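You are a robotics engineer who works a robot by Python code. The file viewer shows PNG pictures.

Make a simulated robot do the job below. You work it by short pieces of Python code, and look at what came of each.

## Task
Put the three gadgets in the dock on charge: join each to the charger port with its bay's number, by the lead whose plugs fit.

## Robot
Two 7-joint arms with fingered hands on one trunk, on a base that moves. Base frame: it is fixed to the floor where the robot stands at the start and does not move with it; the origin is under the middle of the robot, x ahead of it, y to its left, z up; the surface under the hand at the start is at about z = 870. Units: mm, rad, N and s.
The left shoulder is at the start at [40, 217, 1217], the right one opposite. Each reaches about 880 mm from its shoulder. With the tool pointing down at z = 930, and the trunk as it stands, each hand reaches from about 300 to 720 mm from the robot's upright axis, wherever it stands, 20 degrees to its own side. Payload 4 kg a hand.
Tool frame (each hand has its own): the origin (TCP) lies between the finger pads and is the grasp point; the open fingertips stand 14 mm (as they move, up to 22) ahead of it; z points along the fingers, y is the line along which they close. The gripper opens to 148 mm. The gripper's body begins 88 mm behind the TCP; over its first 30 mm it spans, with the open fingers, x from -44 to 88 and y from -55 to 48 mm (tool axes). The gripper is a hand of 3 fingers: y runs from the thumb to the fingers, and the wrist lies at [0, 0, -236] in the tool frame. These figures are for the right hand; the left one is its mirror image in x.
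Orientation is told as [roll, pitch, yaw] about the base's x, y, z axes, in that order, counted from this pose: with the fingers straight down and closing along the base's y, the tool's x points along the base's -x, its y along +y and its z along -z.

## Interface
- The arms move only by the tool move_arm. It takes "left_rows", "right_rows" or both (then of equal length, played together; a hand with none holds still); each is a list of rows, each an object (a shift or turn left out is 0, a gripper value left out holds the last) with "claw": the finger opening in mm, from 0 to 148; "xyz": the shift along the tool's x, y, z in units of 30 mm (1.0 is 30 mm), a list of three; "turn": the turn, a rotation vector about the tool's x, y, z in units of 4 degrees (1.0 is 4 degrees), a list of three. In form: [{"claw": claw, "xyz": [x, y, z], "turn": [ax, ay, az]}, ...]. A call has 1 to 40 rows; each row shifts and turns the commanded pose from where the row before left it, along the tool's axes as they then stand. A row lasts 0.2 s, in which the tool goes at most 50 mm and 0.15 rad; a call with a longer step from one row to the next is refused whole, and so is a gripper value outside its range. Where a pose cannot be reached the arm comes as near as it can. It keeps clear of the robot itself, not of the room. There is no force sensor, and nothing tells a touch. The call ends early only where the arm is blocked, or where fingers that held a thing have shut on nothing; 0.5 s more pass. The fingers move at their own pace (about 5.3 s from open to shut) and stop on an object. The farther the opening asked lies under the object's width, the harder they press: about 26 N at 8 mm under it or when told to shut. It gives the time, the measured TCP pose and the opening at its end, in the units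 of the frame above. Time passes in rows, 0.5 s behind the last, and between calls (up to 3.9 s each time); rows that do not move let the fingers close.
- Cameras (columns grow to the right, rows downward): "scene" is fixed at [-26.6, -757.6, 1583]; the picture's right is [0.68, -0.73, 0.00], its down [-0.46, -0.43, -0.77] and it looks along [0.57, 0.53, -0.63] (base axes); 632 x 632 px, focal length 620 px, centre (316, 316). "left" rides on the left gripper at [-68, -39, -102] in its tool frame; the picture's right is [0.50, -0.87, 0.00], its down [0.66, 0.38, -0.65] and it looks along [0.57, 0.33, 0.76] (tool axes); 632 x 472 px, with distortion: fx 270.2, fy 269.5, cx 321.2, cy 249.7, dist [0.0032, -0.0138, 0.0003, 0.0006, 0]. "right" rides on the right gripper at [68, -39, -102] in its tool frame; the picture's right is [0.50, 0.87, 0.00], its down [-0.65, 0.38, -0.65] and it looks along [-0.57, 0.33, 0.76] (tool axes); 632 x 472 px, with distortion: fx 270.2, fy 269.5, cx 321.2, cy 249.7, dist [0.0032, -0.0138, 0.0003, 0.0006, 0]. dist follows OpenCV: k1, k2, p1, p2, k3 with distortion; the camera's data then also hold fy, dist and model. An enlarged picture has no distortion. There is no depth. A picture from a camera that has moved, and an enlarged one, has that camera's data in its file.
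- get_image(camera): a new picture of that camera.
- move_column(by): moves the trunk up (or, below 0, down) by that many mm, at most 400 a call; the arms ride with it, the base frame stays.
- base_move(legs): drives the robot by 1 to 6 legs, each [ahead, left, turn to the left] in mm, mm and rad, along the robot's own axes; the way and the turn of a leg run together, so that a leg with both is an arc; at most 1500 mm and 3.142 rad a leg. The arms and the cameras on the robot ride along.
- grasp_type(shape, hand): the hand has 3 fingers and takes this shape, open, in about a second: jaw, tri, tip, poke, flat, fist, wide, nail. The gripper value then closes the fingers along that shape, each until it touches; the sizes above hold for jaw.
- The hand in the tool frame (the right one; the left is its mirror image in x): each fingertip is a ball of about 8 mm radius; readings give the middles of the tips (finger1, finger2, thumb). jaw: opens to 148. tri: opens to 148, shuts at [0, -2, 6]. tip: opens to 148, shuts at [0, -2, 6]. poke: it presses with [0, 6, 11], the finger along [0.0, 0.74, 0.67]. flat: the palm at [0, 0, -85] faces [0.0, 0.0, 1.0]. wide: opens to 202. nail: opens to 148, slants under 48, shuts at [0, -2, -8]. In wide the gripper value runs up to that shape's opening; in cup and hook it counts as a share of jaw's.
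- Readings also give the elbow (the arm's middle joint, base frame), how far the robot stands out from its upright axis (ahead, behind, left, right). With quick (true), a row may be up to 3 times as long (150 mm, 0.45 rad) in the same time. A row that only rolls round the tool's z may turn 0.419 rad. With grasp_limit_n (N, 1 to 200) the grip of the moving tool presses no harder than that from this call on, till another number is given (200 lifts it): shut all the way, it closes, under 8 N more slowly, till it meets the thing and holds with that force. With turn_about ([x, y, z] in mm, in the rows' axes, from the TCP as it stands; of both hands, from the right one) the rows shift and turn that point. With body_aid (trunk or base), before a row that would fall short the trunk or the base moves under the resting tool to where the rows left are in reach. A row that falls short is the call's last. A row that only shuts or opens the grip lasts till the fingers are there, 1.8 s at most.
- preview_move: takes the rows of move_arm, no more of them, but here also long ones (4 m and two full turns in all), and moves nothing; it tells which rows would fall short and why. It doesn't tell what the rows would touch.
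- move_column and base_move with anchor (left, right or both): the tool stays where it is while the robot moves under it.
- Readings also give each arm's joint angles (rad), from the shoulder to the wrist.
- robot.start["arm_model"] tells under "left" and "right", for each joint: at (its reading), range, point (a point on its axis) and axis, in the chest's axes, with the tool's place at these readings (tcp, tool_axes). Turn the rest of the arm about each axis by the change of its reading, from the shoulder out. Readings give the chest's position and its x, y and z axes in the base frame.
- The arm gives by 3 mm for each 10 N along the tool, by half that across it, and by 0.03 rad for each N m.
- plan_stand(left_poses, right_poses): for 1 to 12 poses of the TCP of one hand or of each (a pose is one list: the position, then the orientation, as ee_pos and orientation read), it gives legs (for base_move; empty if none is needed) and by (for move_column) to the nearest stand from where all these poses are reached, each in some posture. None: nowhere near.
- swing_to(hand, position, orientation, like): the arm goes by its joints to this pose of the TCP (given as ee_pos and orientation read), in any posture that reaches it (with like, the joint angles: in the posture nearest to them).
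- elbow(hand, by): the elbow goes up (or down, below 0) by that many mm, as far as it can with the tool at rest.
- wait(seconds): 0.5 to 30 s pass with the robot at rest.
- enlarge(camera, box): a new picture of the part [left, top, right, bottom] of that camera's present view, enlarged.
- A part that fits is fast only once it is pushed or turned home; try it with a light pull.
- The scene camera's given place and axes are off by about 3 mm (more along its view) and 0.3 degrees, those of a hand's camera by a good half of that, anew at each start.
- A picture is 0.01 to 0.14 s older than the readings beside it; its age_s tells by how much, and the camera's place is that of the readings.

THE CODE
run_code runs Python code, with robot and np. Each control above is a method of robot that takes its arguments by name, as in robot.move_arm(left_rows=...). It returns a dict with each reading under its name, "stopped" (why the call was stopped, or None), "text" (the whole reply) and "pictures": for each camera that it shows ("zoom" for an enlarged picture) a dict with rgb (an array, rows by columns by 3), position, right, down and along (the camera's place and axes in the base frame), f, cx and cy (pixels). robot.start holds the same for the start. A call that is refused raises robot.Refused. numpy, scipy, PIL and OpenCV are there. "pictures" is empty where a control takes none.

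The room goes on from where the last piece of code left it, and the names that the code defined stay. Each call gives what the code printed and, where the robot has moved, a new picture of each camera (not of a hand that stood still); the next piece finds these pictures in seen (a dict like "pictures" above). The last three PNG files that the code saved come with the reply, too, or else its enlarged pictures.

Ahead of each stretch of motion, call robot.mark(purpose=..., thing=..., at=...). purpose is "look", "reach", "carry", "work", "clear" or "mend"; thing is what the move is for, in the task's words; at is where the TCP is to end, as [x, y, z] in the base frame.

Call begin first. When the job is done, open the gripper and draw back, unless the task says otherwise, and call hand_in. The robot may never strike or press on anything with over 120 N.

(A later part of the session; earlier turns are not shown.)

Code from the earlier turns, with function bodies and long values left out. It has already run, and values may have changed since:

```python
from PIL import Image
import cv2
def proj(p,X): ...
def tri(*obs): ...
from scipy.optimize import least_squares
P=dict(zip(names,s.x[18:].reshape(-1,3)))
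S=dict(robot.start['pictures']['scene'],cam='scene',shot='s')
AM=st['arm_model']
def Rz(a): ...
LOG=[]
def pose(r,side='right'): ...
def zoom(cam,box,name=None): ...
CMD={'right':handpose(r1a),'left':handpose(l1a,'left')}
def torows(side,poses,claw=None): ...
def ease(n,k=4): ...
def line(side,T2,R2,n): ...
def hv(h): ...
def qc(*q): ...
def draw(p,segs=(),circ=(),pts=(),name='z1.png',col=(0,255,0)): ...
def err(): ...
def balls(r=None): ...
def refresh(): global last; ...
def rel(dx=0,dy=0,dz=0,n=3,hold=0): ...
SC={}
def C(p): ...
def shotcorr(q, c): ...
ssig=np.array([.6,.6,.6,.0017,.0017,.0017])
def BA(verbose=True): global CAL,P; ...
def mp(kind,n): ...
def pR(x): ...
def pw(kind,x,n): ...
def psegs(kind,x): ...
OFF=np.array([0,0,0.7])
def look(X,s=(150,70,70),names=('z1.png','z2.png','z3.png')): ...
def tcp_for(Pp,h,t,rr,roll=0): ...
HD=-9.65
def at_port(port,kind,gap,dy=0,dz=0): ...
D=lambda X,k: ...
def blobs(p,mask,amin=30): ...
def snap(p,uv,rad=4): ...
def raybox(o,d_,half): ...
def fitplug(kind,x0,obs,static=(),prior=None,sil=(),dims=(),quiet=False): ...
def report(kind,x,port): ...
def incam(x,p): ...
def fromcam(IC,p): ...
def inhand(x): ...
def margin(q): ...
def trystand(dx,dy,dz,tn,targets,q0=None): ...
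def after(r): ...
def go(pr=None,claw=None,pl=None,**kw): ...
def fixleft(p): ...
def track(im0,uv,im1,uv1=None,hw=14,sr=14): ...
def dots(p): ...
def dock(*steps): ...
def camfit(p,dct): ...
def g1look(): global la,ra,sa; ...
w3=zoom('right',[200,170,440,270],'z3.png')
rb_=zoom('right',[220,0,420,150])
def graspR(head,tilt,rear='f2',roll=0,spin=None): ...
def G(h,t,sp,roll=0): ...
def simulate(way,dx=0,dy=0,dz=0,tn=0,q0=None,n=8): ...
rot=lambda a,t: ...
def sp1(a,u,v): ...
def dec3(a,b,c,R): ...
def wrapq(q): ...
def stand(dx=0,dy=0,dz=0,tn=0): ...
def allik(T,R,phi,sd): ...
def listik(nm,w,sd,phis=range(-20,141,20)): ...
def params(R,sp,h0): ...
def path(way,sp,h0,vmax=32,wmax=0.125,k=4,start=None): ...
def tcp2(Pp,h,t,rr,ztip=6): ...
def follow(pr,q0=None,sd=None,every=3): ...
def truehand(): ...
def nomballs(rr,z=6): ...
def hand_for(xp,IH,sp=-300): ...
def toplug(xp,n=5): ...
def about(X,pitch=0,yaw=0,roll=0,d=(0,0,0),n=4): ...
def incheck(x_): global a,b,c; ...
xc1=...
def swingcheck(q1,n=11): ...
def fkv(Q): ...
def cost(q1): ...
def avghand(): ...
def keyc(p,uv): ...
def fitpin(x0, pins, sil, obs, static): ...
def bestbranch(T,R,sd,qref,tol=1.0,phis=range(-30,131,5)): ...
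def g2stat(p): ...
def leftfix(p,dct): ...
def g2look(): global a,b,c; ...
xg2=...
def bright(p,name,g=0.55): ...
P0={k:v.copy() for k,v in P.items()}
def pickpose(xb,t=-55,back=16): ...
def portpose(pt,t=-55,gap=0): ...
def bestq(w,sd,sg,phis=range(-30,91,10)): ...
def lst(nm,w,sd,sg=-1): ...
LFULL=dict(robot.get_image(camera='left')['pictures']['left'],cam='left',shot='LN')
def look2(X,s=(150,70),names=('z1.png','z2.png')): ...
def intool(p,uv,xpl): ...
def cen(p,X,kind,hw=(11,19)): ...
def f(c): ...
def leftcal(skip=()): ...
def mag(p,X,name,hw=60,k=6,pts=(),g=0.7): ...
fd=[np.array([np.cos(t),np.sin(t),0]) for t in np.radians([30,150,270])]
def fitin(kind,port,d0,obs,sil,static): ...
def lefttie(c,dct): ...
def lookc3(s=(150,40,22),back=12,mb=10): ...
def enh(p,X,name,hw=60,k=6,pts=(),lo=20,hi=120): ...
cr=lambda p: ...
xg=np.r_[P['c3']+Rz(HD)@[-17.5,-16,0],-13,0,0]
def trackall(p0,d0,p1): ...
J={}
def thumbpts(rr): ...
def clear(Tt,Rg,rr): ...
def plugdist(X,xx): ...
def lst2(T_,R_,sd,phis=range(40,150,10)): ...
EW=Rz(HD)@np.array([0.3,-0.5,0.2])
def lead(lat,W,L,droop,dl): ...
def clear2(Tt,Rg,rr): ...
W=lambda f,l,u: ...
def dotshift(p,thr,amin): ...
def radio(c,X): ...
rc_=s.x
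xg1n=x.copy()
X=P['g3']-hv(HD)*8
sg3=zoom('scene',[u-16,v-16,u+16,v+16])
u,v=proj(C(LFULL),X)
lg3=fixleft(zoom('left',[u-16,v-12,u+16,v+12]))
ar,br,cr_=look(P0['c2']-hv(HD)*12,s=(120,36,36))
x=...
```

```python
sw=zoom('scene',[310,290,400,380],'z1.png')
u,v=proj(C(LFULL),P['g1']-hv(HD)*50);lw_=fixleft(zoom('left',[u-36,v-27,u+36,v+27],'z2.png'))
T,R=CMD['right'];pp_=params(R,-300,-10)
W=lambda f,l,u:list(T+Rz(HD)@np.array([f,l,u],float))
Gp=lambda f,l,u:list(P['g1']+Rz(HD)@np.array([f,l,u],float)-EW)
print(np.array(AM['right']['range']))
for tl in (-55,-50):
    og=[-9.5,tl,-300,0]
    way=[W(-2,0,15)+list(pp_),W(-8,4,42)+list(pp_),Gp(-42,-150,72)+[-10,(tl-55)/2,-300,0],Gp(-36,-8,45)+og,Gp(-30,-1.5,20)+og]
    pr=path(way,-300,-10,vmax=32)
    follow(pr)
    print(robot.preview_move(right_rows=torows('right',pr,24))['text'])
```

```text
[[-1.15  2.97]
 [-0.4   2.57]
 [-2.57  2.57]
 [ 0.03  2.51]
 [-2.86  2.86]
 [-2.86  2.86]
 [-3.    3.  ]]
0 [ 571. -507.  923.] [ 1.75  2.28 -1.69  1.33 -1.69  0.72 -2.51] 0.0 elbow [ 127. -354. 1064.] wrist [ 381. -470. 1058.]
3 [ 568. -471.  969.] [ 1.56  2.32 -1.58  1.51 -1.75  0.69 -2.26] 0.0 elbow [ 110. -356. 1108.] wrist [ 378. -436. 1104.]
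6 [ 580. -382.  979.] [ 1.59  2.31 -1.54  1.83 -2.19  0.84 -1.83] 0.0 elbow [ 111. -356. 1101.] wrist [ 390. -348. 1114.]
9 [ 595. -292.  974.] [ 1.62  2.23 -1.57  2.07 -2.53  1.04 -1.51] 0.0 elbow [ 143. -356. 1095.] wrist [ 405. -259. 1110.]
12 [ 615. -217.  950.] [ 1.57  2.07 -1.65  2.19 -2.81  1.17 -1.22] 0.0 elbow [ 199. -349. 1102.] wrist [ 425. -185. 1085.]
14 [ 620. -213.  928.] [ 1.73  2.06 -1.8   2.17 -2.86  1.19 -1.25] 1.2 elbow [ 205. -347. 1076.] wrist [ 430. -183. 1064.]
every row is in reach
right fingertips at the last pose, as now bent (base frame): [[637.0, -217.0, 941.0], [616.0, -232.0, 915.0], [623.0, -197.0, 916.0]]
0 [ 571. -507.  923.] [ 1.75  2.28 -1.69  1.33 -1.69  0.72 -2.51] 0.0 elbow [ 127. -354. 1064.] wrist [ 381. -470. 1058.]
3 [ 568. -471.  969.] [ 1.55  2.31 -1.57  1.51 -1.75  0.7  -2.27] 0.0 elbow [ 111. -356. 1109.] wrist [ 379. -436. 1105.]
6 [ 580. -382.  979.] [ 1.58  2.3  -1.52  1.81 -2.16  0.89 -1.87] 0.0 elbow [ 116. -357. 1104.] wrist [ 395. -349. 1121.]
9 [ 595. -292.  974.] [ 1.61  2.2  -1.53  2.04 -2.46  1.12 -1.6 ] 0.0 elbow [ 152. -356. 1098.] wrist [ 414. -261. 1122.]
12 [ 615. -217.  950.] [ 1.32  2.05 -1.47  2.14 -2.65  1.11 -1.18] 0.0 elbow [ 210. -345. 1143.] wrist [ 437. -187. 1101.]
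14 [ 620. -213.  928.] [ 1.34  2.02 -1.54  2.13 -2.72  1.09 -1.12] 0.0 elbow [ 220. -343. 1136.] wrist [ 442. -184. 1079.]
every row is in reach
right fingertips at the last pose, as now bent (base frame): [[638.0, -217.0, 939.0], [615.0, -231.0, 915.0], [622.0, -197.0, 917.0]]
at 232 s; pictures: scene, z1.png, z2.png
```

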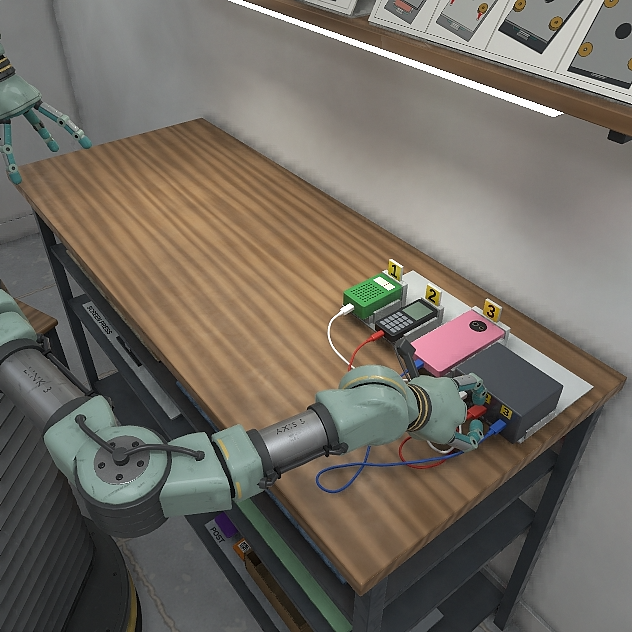

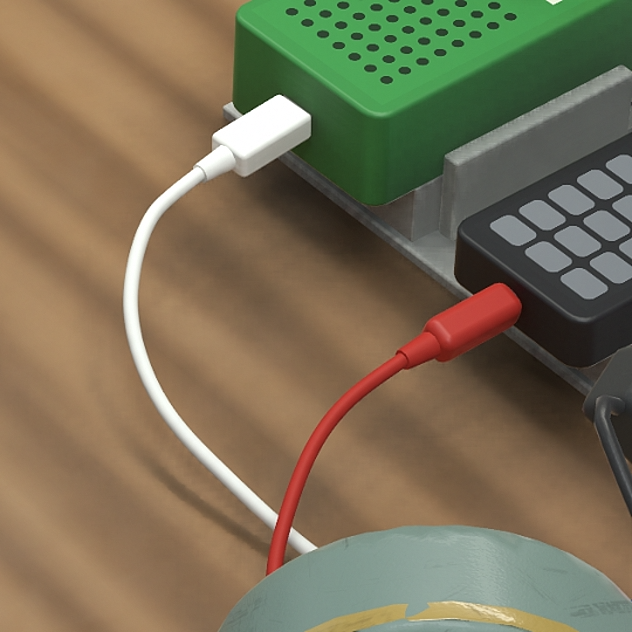

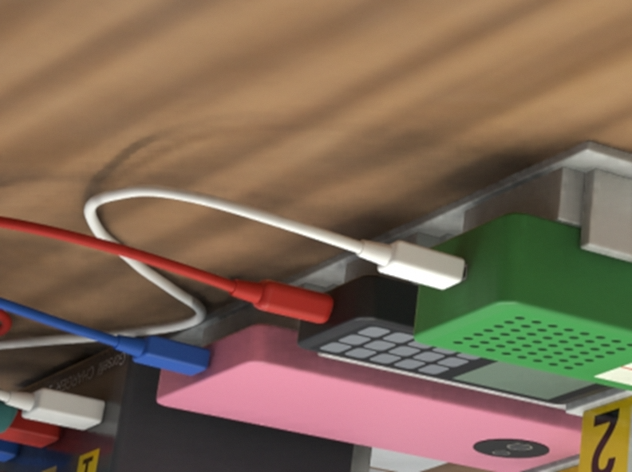

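```python
from scipy.interpolate import splprep,splev
Ls=np.array([(200,173),(175,190),(152,213),(138,247),(131,285),(131,320),(140,358),(158,395),(185,432),(220,472),(260,511),(305,546)],float)
Ll=np.array([(360,248),(310,233),(260,217),(210,203),(170,195),(135,193),(105,198),(91,208),(95,226),(125,256),(160,285),(197,308)],float)
dl2=np.array(splev(np.linspace(0,1,600),splprep(Ll.T,s=0)[0])).T
cord=[];j0=0
for uv in Ls:
    rs=[tri((C(sw),uv),(C(lw_),w_)) for w_ in dl2]
    e_=np.array([r_[1][0]+(0 if 870<r_[0][2]<910 else 50) for r_ in rs]);j=int(e_.argmin())
    cord.append(D(rs[j][0],'g1'));print(cord[-1].round(1),e_[j],j)
sd_=stand()
for tl in (-55,-52,-48):
    listik(tl,Gp(-16,-0.5,9)+[-9,tl,-300],sd_,phis=range(-140,141,20))
```

```text
[-33.   -2.4  -2. ] 0.02 0
[-41.6  -3.3  -2.6] 0.0 38
[-50.6  -5.5  -4. ] 0.04 81
[-59.4 -11.   -6.7] 0.02 131
[-67.4 -18.4  -9.9] 0.02 181
[-73.3 -25.9 -12.8] 0.01 222
[-78.  -35.4 -16. ] 0.01 261
[-90.4 -57.6  -5.4] 0.02 435
[-81.7 -57.4 -22.1] 0.03 318
[-81.8 -70.9 -25.2] 0.01 344
[-81.1 -85.  -27.7] 0.0 367
[-78.5 -98.5 -30.2] 0.07 381
-55
   -140 [ 0.79  0.34  1.34  2.11  0.81 -2.34  1.07] [409.  29. 875.] 0.4
   -140 [0.79 0.34 1.34 2.11 2.22 2.34 2.47] [409.  29. 875.] 0.4
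   -120 [ 1.06  0.3   1.48  2.11  0.56 -2.25  0.67] [447.  72. 942.] 0.4
   -120 [1.06 0.3  1.48 2.11 2.08 2.25 2.2 ] [447.  72. 942.] 0.4
   -100 [ 1.33  0.3   1.63  2.11  0.29 -2.08  0.25] [ 473.   92. 1024.] 0.4
   -100 [1.33 0.3  1.63 2.11 2.02 2.08 1.98] [ 473.   92. 1024.] 0.4
   -80 [ 1.61  0.33  1.78  2.11  0.06 -1.86 -0.16] [ 484.   85. 1112.] 0.4
   -80 [1.61 0.33 1.78 2.11 2.02 1.86 1.8 ] [ 484.   85. 1112.] 0.4
   -60 [ 1.88  0.4   1.91  2.11 -0.12 -1.62 -0.55] [ 479.   53. 1194.] 0.4
   -60 [1.88 0.4  1.91 2.11 2.06 1.62 1.63] [ 479.   53. 1194.] 0.4
   -40 [ 2.15  0.51  2.02  2.11 -0.23 -1.37 -0.93] [ 457.   -0. 1262.] 0.4
   -40 [2.15 0.51 2.02 2.11 2.13 1.37 1.43] [ 457.   -0. 1262.] 0.4
   -20 [ 2.42  0.63  2.11  2.11 -0.27 -1.14 -1.32] [ 423.  -69. 1306.] 0.4
   -20 [2.42 0.63 2.11 2.11 2.25 1.14 1.2 ] [ 423.  -69. 1306.] 0.4
   -20 [-0.72  2.51 -1.03  2.11 -0.27 -1.14 -1.32] [ 423.  -69. 1306.] 0.06
   -20 [-0.72  2.51 -1.03  2.11  2.25  1.14  1.2 ] [ 423.  -69. 1306.] 0.06
   0 [ 2.71  0.77  2.15  2.11 -0.2  -0.94 -1.76] [ 379. -145. 1321.] 0.26
   0 [2.71 0.77 2.15 2.11 2.44 0.94 0.89] [ 379. -145. 1321.] 0.26
   0 [-0.43  2.37 -0.99  2.11 -0.2  -0.94 -1.76] [ 379. -145. 1321.] 0.2
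   0 [-0.43  2.37 -0.99  2.11  2.44  0.94  0.89] [ 379. -145. 1321.] 0.2
   20 [-0.1   2.23 -1.01  2.11 -0.   -0.81 -2.26] [ 332. -218. 1306.] 0.34
   20 [-0.1   2.23 -1.01  2.11  2.72  0.81  0.46] [ 332. -218. 1306.] 0.15
   40 [ 0.32  2.1  -1.13  2.11  0.29 -0.78 -2.79] [ 286. -280. 1262.] 0.4
   60 [ 0.86  2.01 -1.37  2.11  0.59 -0.87  3.02] [ 248. -324. 1195.] 0.4
   80 [ 1.48  2.01 -1.71  2.11  0.82 -1.05  2.66] [ 222. -344. 1112.] 0.4
   100 [-1.1   1.06  1.16  2.11  0.97 -1.27  2.4 ] [ 211. -337. 1025.] 0.05
   100 [ 2.04  2.08 -1.98  2.11  0.97 -1.27  2.4 ] [ 211. -337. 1025.] 0.4
   120 [-0.67  0.94  1.02  2.11  1.06 -1.51  2.2 ] [ 217. -305.  942.] 0.4
   120 [ 2.47  2.2  -2.12  2.11  1.06 -1.51  2.2 ] [ 217. -305.  942.] 0.36
   140 [-0.33  0.8   0.99  2.11  1.11 -1.76  2.02] [ 238. -252.  875.] 0.4
   140 [ 2.81  2.35 -2.15  2.11  1.11 -1.76  2.02] [ 238. -252.  875.] 0.15
-52
   -140 [ 0.81  0.36  1.31  2.09  0.8  -2.41  1.12] [416.  25. 882.] 0.42
   -140 [0.81 0.36 1.31 2.09 2.11 2.41 2.42] [416.  25. 882.] 0.42
   -120 [ 1.08  0.31  1.46  2.09  0.5  -2.28  0.69] [451.  70. 949.] 0.42
   -120 [1.08 0.31 1.46 2.09 1.99 2.28 2.18] [451.  70. 949.] 0.42
   -100 [ 1.35  0.3   1.61  2.09  0.21 -2.07  0.25] [ 475.   91. 1032.] 0.42
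   -100 [1.35 0.3  1.61 2.09 1.95 2.07 2.  ] [ 475.   91. 1032.] 0.42
   -80 [ 1.62  0.33  1.75  2.09 -0.04 -1.82 -0.16] [ 484.   86. 1119.] 0.42
   -80 [1.62 0.33 1.75 2.09 1.96 1.82 1.84] [ 484.   86. 1119.] 0.42
   -60 [ 1.89  0.4   1.89  2.09 -0.22 -1.55 -0.54] [ 476.   55. 1201.] 0.42
   -60 [1.89 0.4  1.89 2.09 2.01 1.55 1.69] [ 476.   55. 1201.] 0.42
   -40 [ 2.16  0.49  2.01  2.09 -0.33 -1.29 -0.91] [ 454.    3. 1268.] 0.42
   -40 [2.16 0.49 2.01 2.09 2.09 1.29 1.51] [ 454.    3. 1268.] 0.42
   -20 [ 2.44  0.61  2.1   2.09 -0.35 -1.04 -1.3 ] [ 419.  -65. 1312.] 0.42
   -20 [2.44 0.61 2.1  2.09 2.23 1.04 1.28] [ 419.  -65. 1312.] 0.42
   -20 [-0.71  2.53 -1.05  2.09 -0.35 -1.04 -1.3 ] [ 419.  -65. 1312.] 0.04
   -20 [-0.71  2.53 -1.05  2.09  2.23  1.04  1.28] [ 419.  -65. 1312.] 0.04
   0 [ 2.72  0.75  2.15  2.09 -0.25 -0.83 -1.76] [ 376. -140. 1327.] 0.25
   0 [2.72 0.75 2.15 2.09 2.46 0.83 0.95] [ 376. -140. 1327.] 0.25
   0 [-0.42  2.39 -1.    2.09 -0.25 -0.83 -1.76] [ 376. -140. 1327.] 0.17
   0 [-0.42  2.39 -1.    2.09  2.46  0.83  0.95] [ 376. -140. 1327.] 0.17
   20 [-0.1   2.25 -1.    2.09  0.01 -0.71 -2.3 ] [ 330. -214. 1312.] 0.32
   20 [-0.1   2.25 -1.    2.09  2.79  0.71  0.47] [ 330. -214. 1312.] 0.07
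   40 [ 0.3   2.12 -1.09  2.09  0.38 -0.71 -2.88] [ 286. -277. 1269.] 0.42
   60 [ 0.81  2.02 -1.32  2.09  0.71 -0.85  2.93] [ 250. -321. 1202.] 0.42
   80 [ 1.44  2.   -1.65  2.09  0.92 -1.06  2.61] [ 227. -342. 1120.] 0.42
   80 [ 1.44  2.   -1.65  2.09 -2.79  1.06 -1.1 ] [ 227. -342. 1120.] 0.07
   100 [-1.12  1.09  1.2   2.09  1.06 -1.31  2.38] [ 218. -337. 1032.] 0.03
   100 [-1.12  1.09  1.2   2.09 -2.82  1.31 -1.49] [ 218. -337. 1032.] 0.03
   100 [ 2.02  2.06 -1.95  2.09  1.06 -1.31  2.38] [ 218. -337. 1032.] 0.42
   100 [ 2.02  2.06 -1.95  2.09 -2.82  1.31 -1.49] [ 218. -337. 1032.] 0.04
   120 [-0.67  0.97  1.04  2.09  1.14 -1.57  2.21] [ 225. -306.  950.] 0.42
   120 [ 2.47  2.17 -2.1   2.09  1.14 -1.57  2.21] [ 225. -306.  950.] 0.39
   140 [-0.31  0.83  0.99  2.09  1.18 -1.84  2.06] [ 248. -254.  883.] 0.42
   140 [ 2.83  2.31 -2.15  2.09  1.18 -1.84  2.06] [ 248. -254.  883.] 0.14
-48
   -140 [ 0.84  0.39  1.28  2.06  0.78 -2.5   1.17] [424.  21. 893.] 0.36
   -140 [0.84 0.39 1.28 2.06 1.96 2.5  2.35] [424.  21. 893.] 0.36
   -120 [ 1.11  0.33  1.42  2.06  0.43 -2.31  0.71] [457.  67. 959.] 0.46
   -120 [1.11 0.33 1.42 2.06 1.88 2.31 2.16] [457.  67. 959.] 0.46
   -100 [ 1.38  0.31  1.57  2.06  0.1  -2.05  0.26] [ 477.   90. 1041.] 0.46
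   -100 [1.38 0.31 1.57 2.06 1.86 2.05 2.02] [ 477.   90. 1041.] 0.46
   -80 [ 1.65  0.33  1.72  2.06 -0.16 -1.77 -0.14] [ 483.   86. 1128.] 0.46
   -80 [1.65 0.33 1.72 2.06 1.88 1.77 1.91] [ 483.   86. 1128.] 0.46
   -60 [ 1.92  0.39  1.86  2.06 -0.35 -1.48 -0.51] [ 474.   57. 1209.] 0.46
   -60 [1.92 0.39 1.86 2.06 1.94 1.48 1.78] [ 474.   57. 1209.] 0.46
   -40 [ 2.18  0.48  1.99  2.06 -0.46 -1.19 -0.86] [ 450.    6. 1276.] 0.46
   -40 [2.18 0.48 1.99 2.06 2.03 1.19 1.63] [ 450.    6. 1276.] 0.46
   -20 [ 2.45  0.59  2.08  2.06 -0.47 -0.92 -1.25] [ 415.  -60. 1319.] 0.46
   -20 [2.45 0.59 2.08 2.06 2.18 0.92 1.4 ] [ 415.  -60. 1319.] 0.46
   -20 [-0.69  2.55 -1.06  2.06 -0.47 -0.92 -1.25] [ 415.  -60. 1319.] 0.02
   -20 [-0.69  2.55 -1.06  2.06  2.18  0.92  1.4 ] [ 415.  -60. 1319.] 0.02
   0 [ 2.73  0.73  2.15  2.06 -0.33 -0.69 -1.74] [ 373. -135. 1334.] 0.24
   0 [2.73 0.73 2.15 2.06 2.46 0.69 1.05] [ 373. -135. 1334.] 0.24
   0 [-0.41  2.42 -0.99  2.06 -0.33 -0.69 -1.74] [ 373. -135. 1334.] 0.15
   0 [-0.41  2.42 -0.99  2.06  2.46  0.69  1.05] [ 373. -135. 1334.] 0.15
   20 [-0.1   2.27 -0.98  2.06  0.05 -0.57 -2.39] [ 328. -208. 1319.] 0.29
   40 [ 0.27  2.13 -1.05  2.06  0.53 -0.62 -3.04] [ 287. -272. 1276.] 0.43
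   60 [ 0.76  2.02 -1.24  2.06  0.87 -0.82  2.8 ] [ 254. -317. 1210.] 0.46
   60 [ 0.76  2.02 -1.24  2.06 -2.7   0.82 -0.77] [ 254. -317. 1210.] 0.16
   80 [ 1.38  1.98 -1.57  2.06  1.06 -1.08  2.54] [ 233. -340. 1128.] 0.46
   80 [ 1.38  1.98 -1.57  2.06 -2.66  1.08 -1.18] [ 233. -340. 1128.] 0.2
   100 [-1.15  1.12  1.24  2.06  1.18 -1.36  2.36] [ 227. -336. 1041.] 0.0
   100 [-1.15  1.12  1.24  2.06 -2.74  1.36 -1.55] [ 227. -336. 1041.] 0.0
   100 [ 1.99  2.02 -1.9   2.06  1.18 -1.36  2.36] [ 227. -336. 1041.] 0.46
   100 [ 1.99  2.02 -1.9   2.06 -2.74  1.36 -1.55] [ 227. -336. 1041.] 0.13
   120 [-0.66  1.01  1.05  2.06  1.24 -1.65  2.23] [ 237. -307.  960.] 0.46
   120 [ 2.48  2.13 -2.09  2.06  1.24 -1.65  2.23] [ 237. -307.  960.] 0.43
   140 [-0.29  0.87  0.98  2.06  1.28 -1.94  2.11] [ 260. -256.  893.] 0.46
   140 [ 2.85  2.27 -2.16  2.06  1.28 -1.94  2.11] [ 260. -256.  893.] 0.11
at 232 s; pictures: none, as the robot has not moved
```

```python
cordW=np.array([c_ for i,c_ in enumerate(cord) if i!=7]);cordW=np.array(splev(np.linspace(0,1,80),splprep(cordW.T,s=0)[0])).T
def clear3(Tt,Rg,rr):
    hp_=[(D(Tt+Rg@Q_@p_,'g1'),r_) for Q_ in (np.eye(3),Rz(-120),Rz(120)) for p_,r_ in thumbpts(rr)]
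    A_=np.array([h_[0] for h_ in hp_]);r_=np.array([h_[1] for h_ in hp_])
    dc=min((np.linalg.norm(A_-q_,axis=1)-r_-2).min() for q_ in cordW)
    box=lambda lo,hi,rad:(np.linalg.norm(A_-np.clip(A_,np.array(lo)+rad,np.array(hi)-rad),axis=1)-rad-r_).min()
    return dict(cord=round(dc,1),radio=round(box([0.4,-29,-15],[90,29,14.9],2),1),plug=round(box([-24.4,-7.6,-5.4],[0,5,2.9],1.7),1))
T,R=CMD['right'];pp_=params(R,-300,-10)
og=[-8.2,-48,-300,0]
way=[W(-2,0,15)+list(pp_),W(-8,4,42)+list(pp_),Gp(-42,-150,72)+[-9.5,-51.5,-300,0],Gp(-37,-7,46)+og,Gp(-32,-1.8,23)+og,Gp(-29.5,-1.5,13)+og]
pr=path(way,-300,-10,vmax=32)
for p_ in pr: print(D(p_[0]+EW,'g1').round(1),clear3(p_[0]+EW,p_[1],20),clear2(p_[0]+EW,p_[1],20))
print(clear3(np.array(Gp(-22.8,-1.3,8.3))+EW,G(*og),14.5),clear3(np.array(Gp(-26,-1.3,9.5))+EW,G(*og),19))
robot.mark(purpose='mend',thing='white lead plug in the radio (bay 1): reach it to press it fully home',at=[float(v) for v in pr[-1][0]])
go(pr,24)
print(last['chest axes'][2],last['right_opening'],Rz(HD).T@(err()-EW))
a,b,c=look(P['g1']-hv(HD)*10,s=(220,50,50))
```

```text
[ -30.  -298.8   15.3] {'cord': np.float64(147.4), 'radio': np.float64(223.4), 'plug': np.float64(237.9)} ({'white': (7.9, 10.4), 'red': (6.1, 10.2), 'blue': (10.5, 11.3)}, 5.6)
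[ -32.8 -298.4   30.6] {'cord': np.float64(153.1), 'radio': np.float64(225.0), 'plug': np.float64(239.8)} ({'white': (18.5, 21.1), 'red': (18.3, 20.9), 'blue': (20.6, 21.9)}, 8.3)
[ -37.3 -292.4   51.9] {'cord': np.float64(158.3), 'radio': np.float64(224.2), 'plug': np.float64(239.1)} ({'white': (36.2, 37.5), 'red': (37.3, 38.7), 'blue': (42.0, 43.1)}, 12.9)
[ -38.9 -262.9   61. ] {'cord': np.float64(140.4), 'radio': np.float64(200.8), 'plug': np.float64(214.8)} ({'white': (45.5, 46.8), 'red': (47.8, 49.5), 'blue': (67.4, 68.9)}, 14.3)
[ -40.  -232.2   66. ] {'cord': np.float64(121.0), 'radio': np.float64(177.3), 'plug': np.float64(189.8)} ({'white': (49.6, 50.8), 'red': (65.5, 68.6), 'blue': (93.8, 86.4)}, 15.3)
[ -41.  -201.3   69.4] {'cord': np.float64(105.6), 'radio': np.float64(155.4), 'plug': np.float64(165.8)} ({'white': (63.9, 66.0), 'red': (88.9, 89.6), 'blue': (121.6, 106.5)}, 16.1)
[ -41.7 -170.3   71.5] {'cord': np.float64(95.9), 'radio': np.float64(130.7), 'plug': np.float64(143.5)} ({'white': (84.9, 88.1), 'red': (115.0, 107.6), 'blue': (145.1, 129.9)}, 16.7)
[ -42.1 -139.2   71.8] {'cord': np.float64(87.8), 'radio': np.float64(104.3), 'plug': np.float64(120.9)} ({'white': (109.2, 108.5), 'red': (140.3, 128.7), 'blue': (169.4, 155.0)}, 16.9)
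[ -42.  -108.2   69.7] {'cord': np.float64(80.7), 'radio': np.float64(79.5), 'plug': np.float64(93.5)} ({'white': (133.4, 129.6), 'red': (162.2, 151.7), 'blue': (194.3, 179.0)}, 16.7)
[-41.8 -77.3  65.9] {'cord': np.float64(68.0), 'radio': np.float64(58.7), 'plug': np.float64(67.7)} ({'white': (154.2, 150.9), 'red': (185.1, 174.8), 'blue': (219.9, 203.5)}, 16.3)
[-41.  -46.7  60.6] {'cord': np.float64(46.5), 'radio': np.float64(46.6), 'plug': np.float64(45.9)} ({'white': (176.1, 173.8), 'red': (209.1, 198.3), 'blue': (245.8, 228.7)}, 15.4)
[-39.2 -16.8  52.3] {'cord': np.float64(31.9), 'radio': np.float64(40.3), 'plug': np.float64(32.6)} ({'white': (198.3, 197.0), 'red': (232.9, 221.5), 'blue': (270.7, 253.2)}, 13.4)
[-34.4  -3.6  35.6] {'cord': np.float64(19.5), 'radio': np.float64(26.8), 'plug': np.float64(17.6)} ({'white': (204.1, 203.0), 'red': (239.8, 227.9), 'blue': (278.6, 260.7)}, 8.6)
[-31.4  -1.7  20.5] {'cord': np.float64(8.8), 'radio': np.float64(12.6), 'plug': np.float64(7.3)} ({'white': (201.9, 200.3), 'red': (238.1, 225.6), 'blue': (277.5, 258.9)}, 5.6)
[-29.5  -1.5  13. ] {'cord': np.float64(6.0), 'radio': np.float64(6.0), 'plug': np.float64(4.6)} ({'white': (200.4, 198.7), 'red': (236.9, 224.1), 'blue': (276.3, 257.7)}, 3.7)
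{'cord': np.float64(4.4), 'radio': np.float64(0.4), 'plug': np.float64(-2.5)} {'cord': np.float64(5.7), 'radio': np.float64(1.5), 'plug': np.float64(2.1)}
stopped None t 235.4
  ee_pos [621.8, -214.4, 921.9]
  orientation [0.511, 0.702, -2.569]
  opening 23.6
  fingertips [[17.4, 10.1, 5.8], [-17.2, 10.2, 4.8], [-0.4, -19.7, 5.7]]
  joint angles [1.55, 2.037, -1.651, 2.114, -2.665, 1.152, -1.304]
  elbow [213.0, -342.4, 1106.7]
 cmd [ 620.99 -213.5   920.91] [ 60.68 -21.81 -43.89] cam-based [ 621.81 -214.11  920.17] [ 60.76 -21.84 -44.09] err [ 0.82 -0.6  -0.74]
[0.004, -0.0002, 1.0] 23.6 [ 0.61  0.04 -0.94]
at 235 s; pictures: scene, right, z1.png, z2.png, z3.png
```

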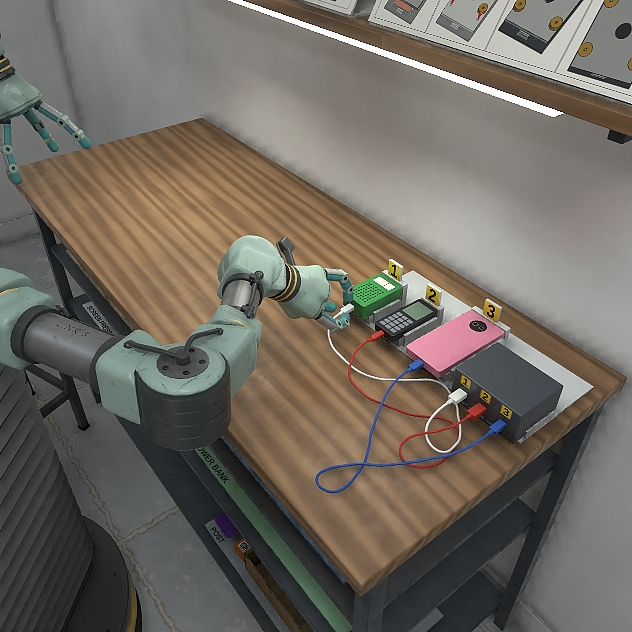

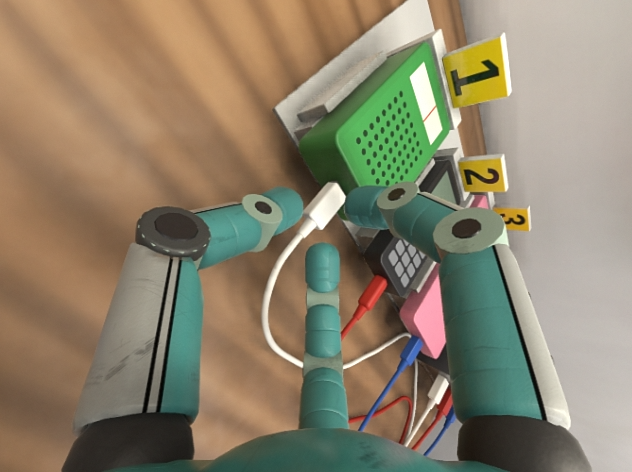

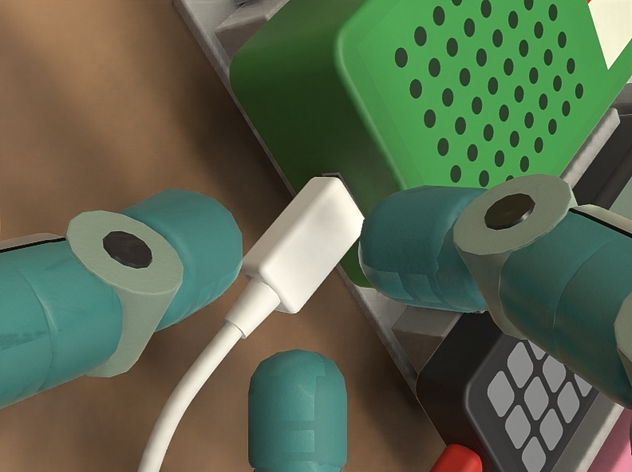

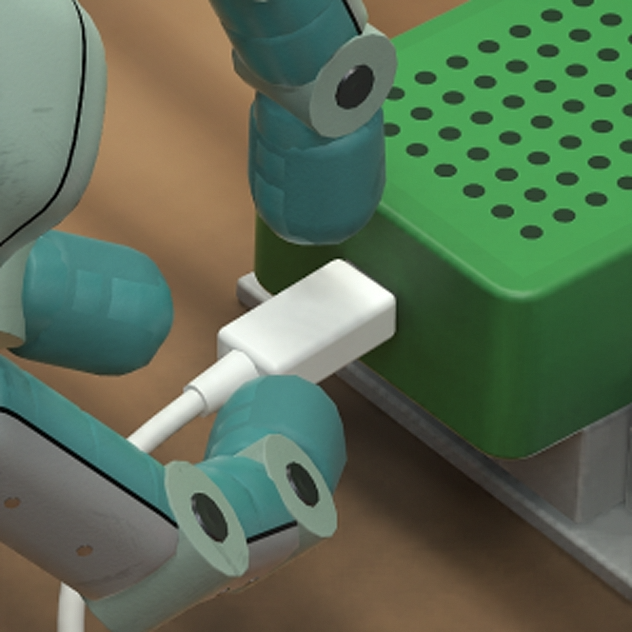

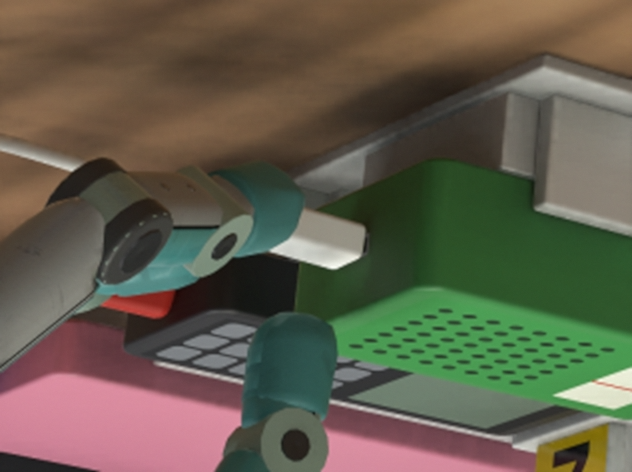

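```python
def dots2(p,c,thr=0.72,amin=40,tol=9):
    g_=cv2.GaussianBlur(p['rgb'],(0,0),0.8)[...,1]
    m_=g_<thr*cv2.medianBlur(np.ascontiguousarray(p['rgb'][...,1]),51)
    B=blobs(p,m_,amin);q=C(p);out={}
    for i in range(7):
        for j in range(8):
            uv=proj(q,radio(c,P[f'd{i}{j}']));dd_=np.linalg.norm(B[:,:2]-uv,axis=1)
            if dd_.min()<tol and 15<uv[0]<615 and 15<uv[1]<p['rgb'].shape[0]-15: out[f'd{i}{j}']=B[dd_.argmin(),:2]
    return out
def camfit2(p,c_r):
    dct=dots2(p,c_r)
    def f(c):
        SC[p['shot']]=c*ssig*1.5;q=C(p);return np.concatenate([c]+[(proj(q,radio(c_r,P[n]))-uv)/0.8 for n,uv in dct.items()])
    s=least_squares(f,np.zeros(6),loss='soft_l1');f(s.x);print('camfit',len(dct),round(s.cost,1),SC[p['shot']])
camfit2(a,rc_);camfit2(a,rc_)
draw(a,psegs('C',xg1n),pts=[radio(rc_,P[f'd{i}{j}']) for i in range(7) for j in range(8)],name='z1.png')
aG0,bG0,cG0=look(P['g1']-hv(HD)*6,s=(106,36,32),names=(None,None,None))
Image.fromarray(aG0['rgb']).save('z2.png')
```

```text
camfit 40 3.2 [-0.78 -0.03  1.6  -0.    0.   -0.  ]
camfit 40 3.2 [-0.78 -0.03  1.6  -0.    0.   -0.  ]
at 235 s; pictures: z1.png, z2.png
```

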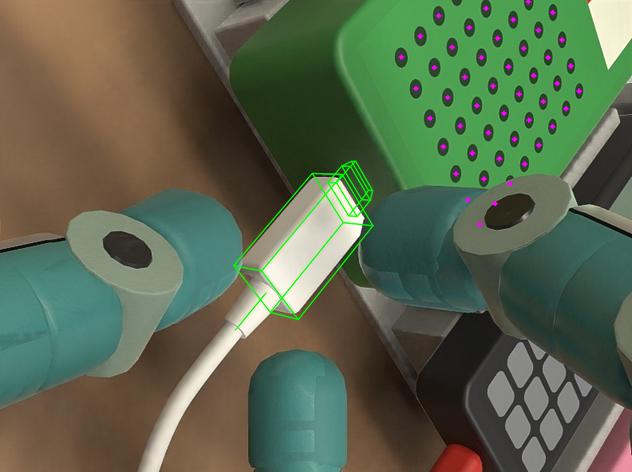

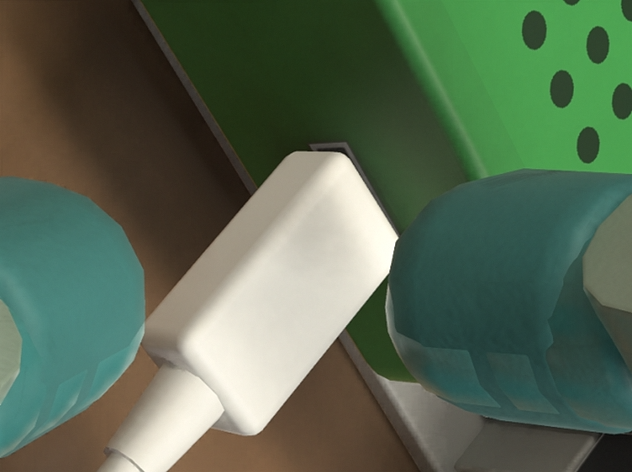

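```python
Th,Rh=truehand();T,R=CMD['right'];EWg=Th-T;print(EWg)
draw(b,circ=[(Th+Rh@(np.array(t_)+OFF),8.4) for t_ in [fd[i]*19.8+[0,0,5.6] for i in range(3)]],name='z3.png')
pc=pw('C',xg1n,[-21.6,0,0]);print(D(pc,'g1'))
pin=R@((fd[1]+fd[2])/2*14+[0,0,5.6]+OFF)
Tg_=pc-pin-EWg;dv=Rz(HD).T@(Tg_-T);print(dv,D(Tg_+EWg,'g1'))
fr=[(0.12,0.35),(0.3,0.75),(0.6,1),(0.88,1),(1,1),(1,1),(1,1)]
pr=dock(*[[dv[0]*f_,dv[1]*g_,dv[2]*g_] for f_,g_ in fr])
cl=[21,18,18,15,12,8,8]
for p_,c_ in zip(pr,cl): print(D(p_[0]+EWg,'g1').round(1),c_,clear3(p_[0]+EWg,p_[1],max((c_+16)/2,13.8)))
```

```text
[ 0.04 -0.63  0.86]
[-21.65  -1.89  -1.37]
[ 8.01 -0.27 -5.61] [-21.64  -1.89   8.05]
[-28.7  -1.7  11.7] 21 {'cord': np.float64(5.1), 'radio': np.float64(5.1), 'plug': np.float64(2.8)}
[-27.2  -1.8   9.5] 18 {'cord': np.float64(4.3), 'radio': np.float64(3.5), 'plug': np.float64(0.7)}
[-24.8  -1.9   8.1] 18 {'cord': np.float64(5.3), 'radio': np.float64(0.8), 'plug': np.float64(-0.4)}
[-22.6  -1.9   8.1] 15 {'cord': np.float64(5.6), 'radio': np.float64(-0.5), 'plug': np.float64(-2.2)}
[-21.6  -1.9   8.1] 12 {'cord': np.float64(5.1), 'radio': np.float64(-0.4), 'plug': np.float64(-3.6)}
[-21.6  -1.9   8.1] 8 {'cord': np.float64(5.0), 'radio': np.float64(-0.3), 'plug': np.float64(-3.7)}
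[-21.6  -1.9   8.1] 8 {'cord': np.float64(5.0), 'radio': np.float64(-0.3), 'plug': np.float64(-3.7)}
at 235 s; pictures: z3.png
```

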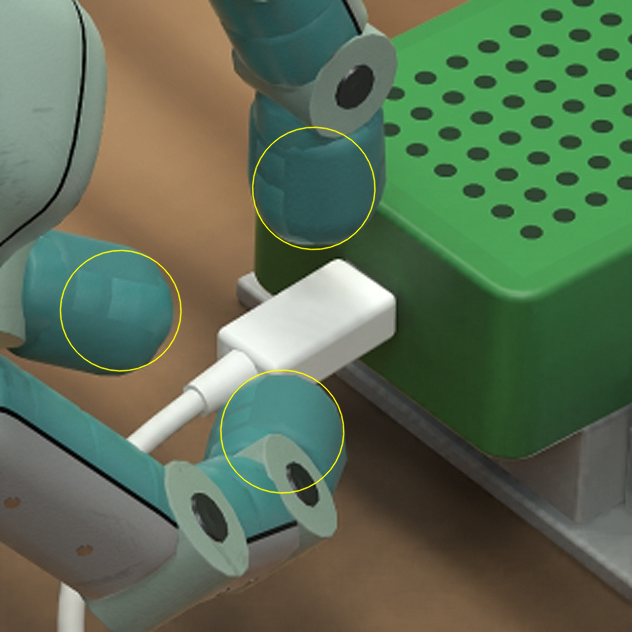

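```python
fr=[(0.1,0.35),(0.28,0.75),(0.52,1),(0.78,1),(0.95,1),(1,1),(1,1),(1,1)]
pr=dock(*[[dv[0]*f_,dv[1]*g_,dv[2]*g_] for f_,g_ in fr])
cl=[21,18,18,15,8,8,8,8]
robot.mark(purpose='mend',thing='white lead plug in the radio (bay 1): grip its rear',at=[float(v) for v in pr[-1][0]])
go(pr,cl,grasp_limit_n=7)
print(last['chest axes'][2],last['right_opening'],Rz(HD).T@(err()-EW))
a,b,c=look(P['g1']-hv(HD)*6,s=(160,44,32))
```

```text
stopped None t 237.5
  ee_pos [627.8, -214.6, 914.8]
  orientation [0.509, 0.7, -2.572]
  opening 14.4
  fingertips [[7.1, 3.6, 3.5], [-12.7, 8.1, 5.0], [0.1, -12.9, 5.2]]
  joint angles [1.55, 2.018, -1.67, 2.084, -2.665, 1.129, -1.293]
  elbow [217.8, -343.0, 1104.3]
 cmd [ 628.84 -215.11  915.3 ] [ 60.68 -21.81 -43.89] cam-based [ 627.63 -214.46  914.15] [ 60.67 -21.84 -43.9 ] err [-1.22  0.65 -1.15]
[0.0036, -0.0003, 1.0] 14.4 [-1.61  0.93 -1.35]
at 238 s; pictures: scene, right, z1.png, z2.png, z3.png
```

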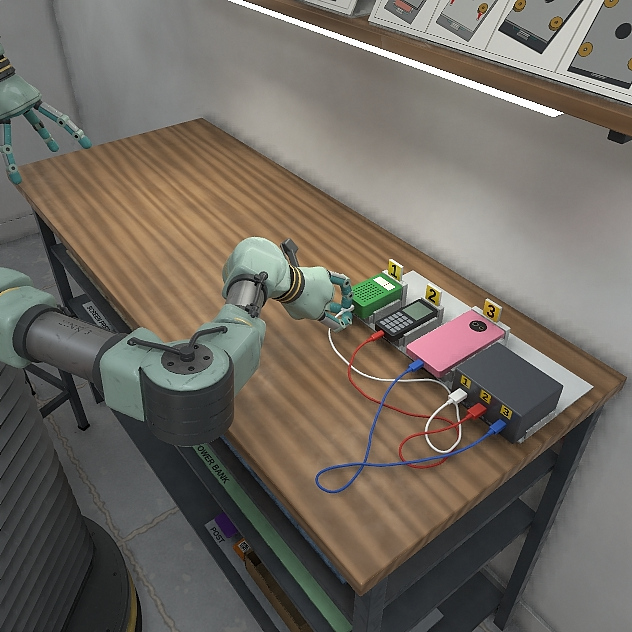

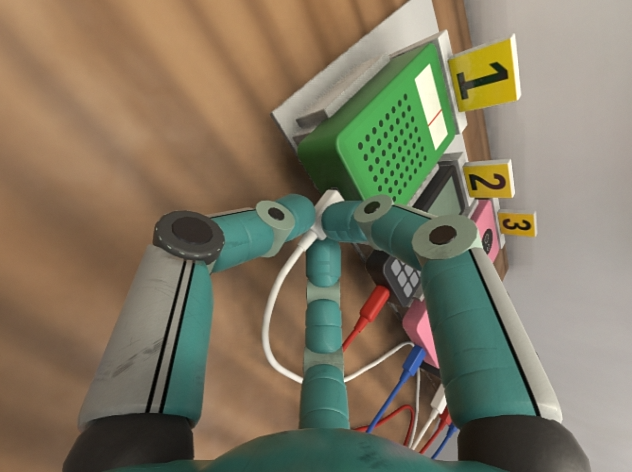

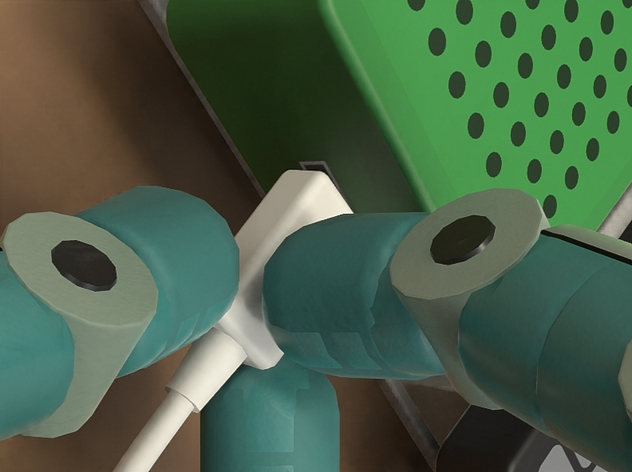

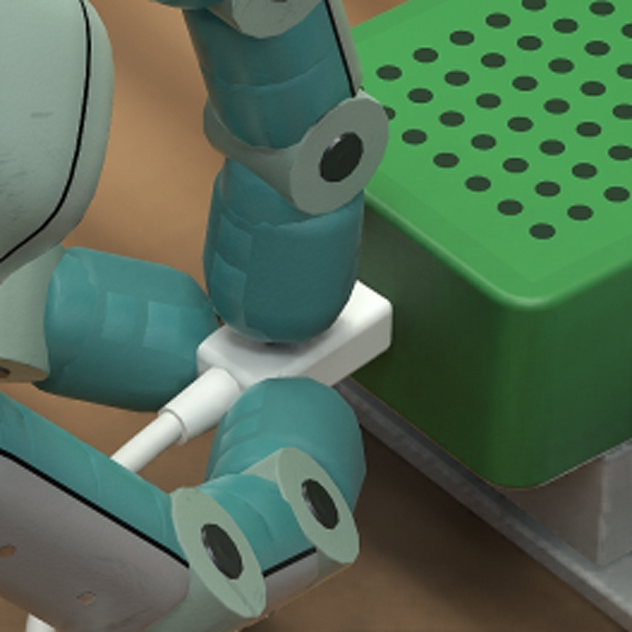

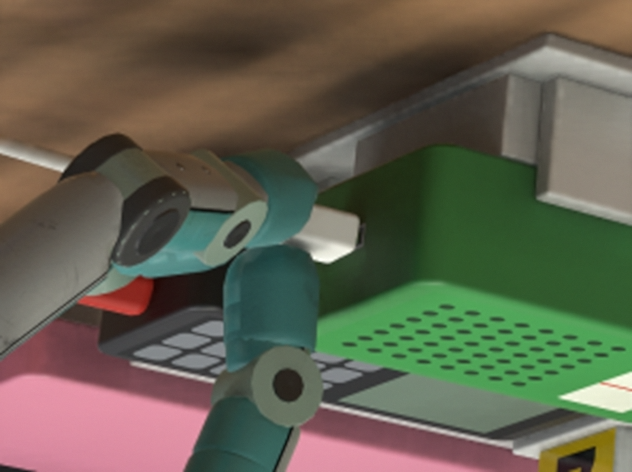

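```python
def radiofit(b,c0):
    ds=dots2(b,c0,amin=60,tol=11)
    s=least_squares(lambda c:np.concatenate([proj(C(b),radio(c,P[n]))-uv for n,uv in ds.items()]),c0,loss='soft_l1');print('radio',len(ds),s.x,round(s.cost,1));return s.x
def g1rep(x,rc_):
    fc=radio(rc_,P['g1']);Rr=Rz(HD+rc_[2])
    print([(n,(Rr.T@(pw('C',x,n)-fc)).round(2).tolist()) for n in ('base','tip','rear')],'yaw',round(x[3]-HD-rc_[2],1),'pitch',round(x[4],1))
    Th,Rh=truehand()
    print('tips in plug',[(pR(x).T@(Th+Rh@(np.array(t_)+OFF)-x[:3])).round(1).tolist() for t_ in last['right_fingertips']],'defl',Rz(HD).T@(Th-CMD['right'][0]-EWg))
rc1=radiofit(b,rc_);camfit2(a,rc1);camfit2(a,rc1)
x=fitplug('C',xg1n,[],prior=np.array([2,2,2,8,8,3.]),static=[],sil=[
 (dict(C(a),cam='right',shot='fix') if False else b,[(362,286),(375,295),(391,315),(390,335),(375,352),(355,370),(340,381),(198,358)]),
 (c,[(325,208),(340,212),(357,232),(345,257),(320,260)])])
g1rep(x,rc1)
draw(a,psegs('C',x),pts=[radio(rc1,P[f'd{i}{j}']) for i in range(7) for j in range(8)],name='z1.png');draw(b,psegs('C',x),name='z2.png')
```

```text
radio 30 [0.71 0.88 0.03] 5.9
camfit 0 0.0 [0. 0. 0. 0. 0. 0.]
camfit 0 0.0 [0. 0. 0. 0. 0. 0.]
plug [ 651.1  -217.    907.71   -1.8    -1.92    3.5 ] sd [0.08 0.11 0.14 0.68 1.48 1.04] cost 3.9 {}
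 res [-1.1 -1.1 -0.3  0.3 -0.2  0.1 -0.7 -1.   0.1 -0.6  1.3 -0.3  0.8] shot []
[('base', [-0.24, -0.28, -0.4]), ('tip', [6.17, 0.6, -0.18]), ('rear', [-24.0, -3.54, -1.2])] yaw 7.8 pitch -1.9
tips in plug [[-14.8, 1.9, 9.9], [-25.5, -11.5, -1.0], [-22.2, 12.8, -2.3]] defl [-1.45  1.05 -2.01]
at 238 s; pictures: z1.png, z2.png
```

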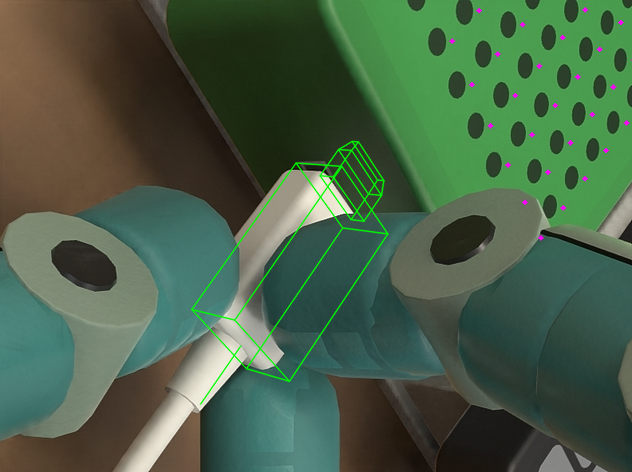

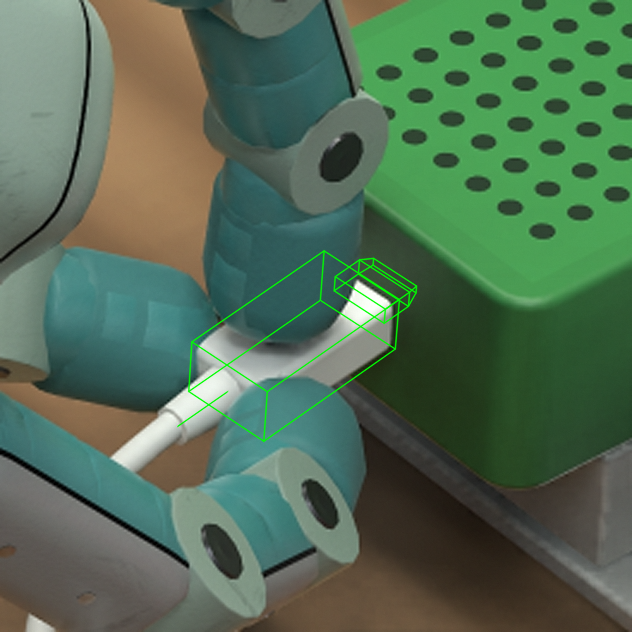

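```python
def g1fit(a,b,c,sa_,sb_,sc_,x0,rc0,init=(-0.8,0,1.6)):
    rc=radiofit(b,rc0)
    best=None
    for ini in [init,(0,0,0),(0,0,1.5),(1,0,1.5),(-1,0,0),(0,1,1),(0,-1,1),(1,0,0),(0,0,-1)]:
        SC[a['shot']]=np.r_[ini,0,0,0.];n_=len(dots2(a,rc))
        if best is None or n_>best[0]: best=(n_,ini)
    SC[a['shot']]=np.r_[best[1],0,0,0.];camfit2(a,rc);camfit2(a,rc)
    dct=dots2(a,rc)
    for n in dct: P['m'+n]=radio(rc,P[n])
    x=fitplug('C',x0,[],prior=np.array([2,2,2,8,8,3.]),static=[(a,{'m'+n:uv for n,uv in dct.items()})],sil=[(a,sa_),(b,sb_),(c,sc_)])
    g1rep(x,rc)
    draw(a,psegs('C',x),name='z1.png');draw(b,psegs('C',x),name='z2.png')
    return x,rc
x,rc1=g1fit(a,b,c,[(245,222),(262,200),(277,181),(303,170),(313,171),(335,187),(346,203),(258,368)],[(362,286),(375,295),(391,315),(390,335),(375,352),(355,370),(340,381),(198,358)],[(325,208),(340,212),(357,232),(345,257),(320,260)],x,rc1)
```

```text
radio 30 [0.71 0.88 0.03] 5.9
camfit 22 3.1 [ 0.31 -0.44  1.76  0.    0.   -0.  ]
camfit 22 3.1 [ 0.31 -0.44  1.76  0.    0.   -0.  ]
plug [ 651.06 -217.09  907.67   -2.59   -2.11    2.9 ] sd [0.05 0.09 0.1  0.55 0.97 0.88] cost 18.0 {}
 res [ 1.   0.2 -0.7 -1.1 -0.4 -1.4 -1.  -2.3 -0.5 -0.5 -0.1  0.2 -0.7 -0.2 -0.8 -2.3 -0.8 -1.2  1.4  0.3  0.7] shot [ 0.6 -0.9  2.9  0.3  0.4 -0.3]
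[('base', [-0.27, -0.38, -0.44]), ('tip', [6.15, 0.41, -0.2]), ('rear', [-24.06, -3.31, -1.32])] yaw 7.0 pitch -2.1
tips in plug [[-14.3, 1.2, 11.8], [-24.9, -12.2, 0.8], [-21.9, 12.2, -0.2]] defl [-1.02  0.58 -0.25]
at 238 s; pictures: z1.png, z2.png
```

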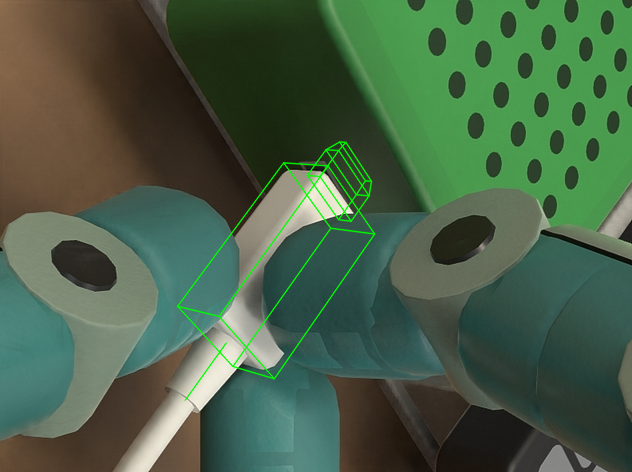

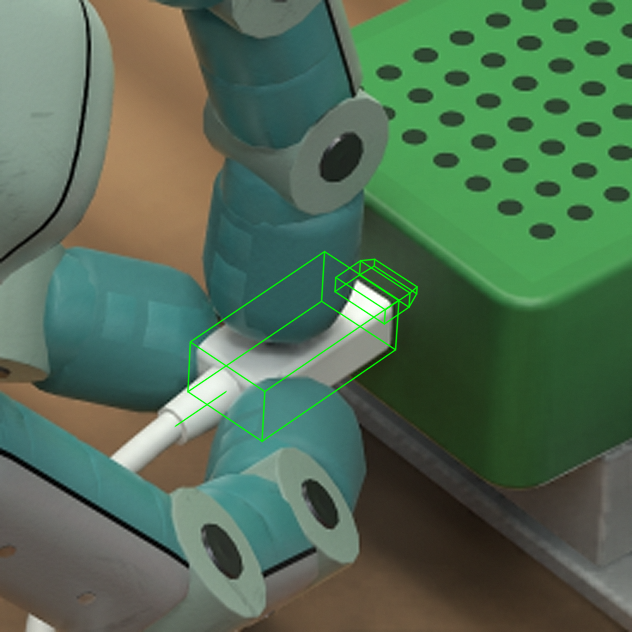

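```python
pr=dock([0.2,1.2,0.4],[0.6,2.7,0.9],[1.4,3.5,1.2],[2.6,3.6,1.2],[3.4,3.6,1.2],[3.4,3.6,1.2])
robot.mark(purpose='work',thing='white lead plug in the radio (bay 1): press home square',at=[float(v) for v in pr[-1][0]])
go(pr,8,grasp_limit_n=9)
print(last['chest axes'][2],last['right_opening'],Rz(HD).T@(err()-EW))
a,b,c=look(P['g1']-hv(HD)*6,s=(160,44,32))
```

```text
stopped None t 239.1
  ee_pos [630.6, -212.6, 916.4]
  orientation [0.505, 0.699, -2.573]
  opening 13.6
  fingertips [[4.1, 1.9, 1.2], [-13.1, 6.3, 5.2], [0.1, -12.9, 5.2]]
  joint angles [1.546, 2.005, -1.662, 2.079, -2.663, 1.14, -1.292]
  elbow [224.0, -340.7, 1107.4]
 cmd [ 632.8  -212.13  916.5 ] [ 60.68 -21.81 -43.89] cam-based [ 629.88 -212.55  915.71] [ 60.58 -21.74 -43.96] err [-2.92 -0.42 -0.79]
[0.0026, -0.0001, 1.0] 13.6 [-3.11 -0.4  -0.99]
at 239 s; pictures: scene, z1.png, z2.png, z3.png
```

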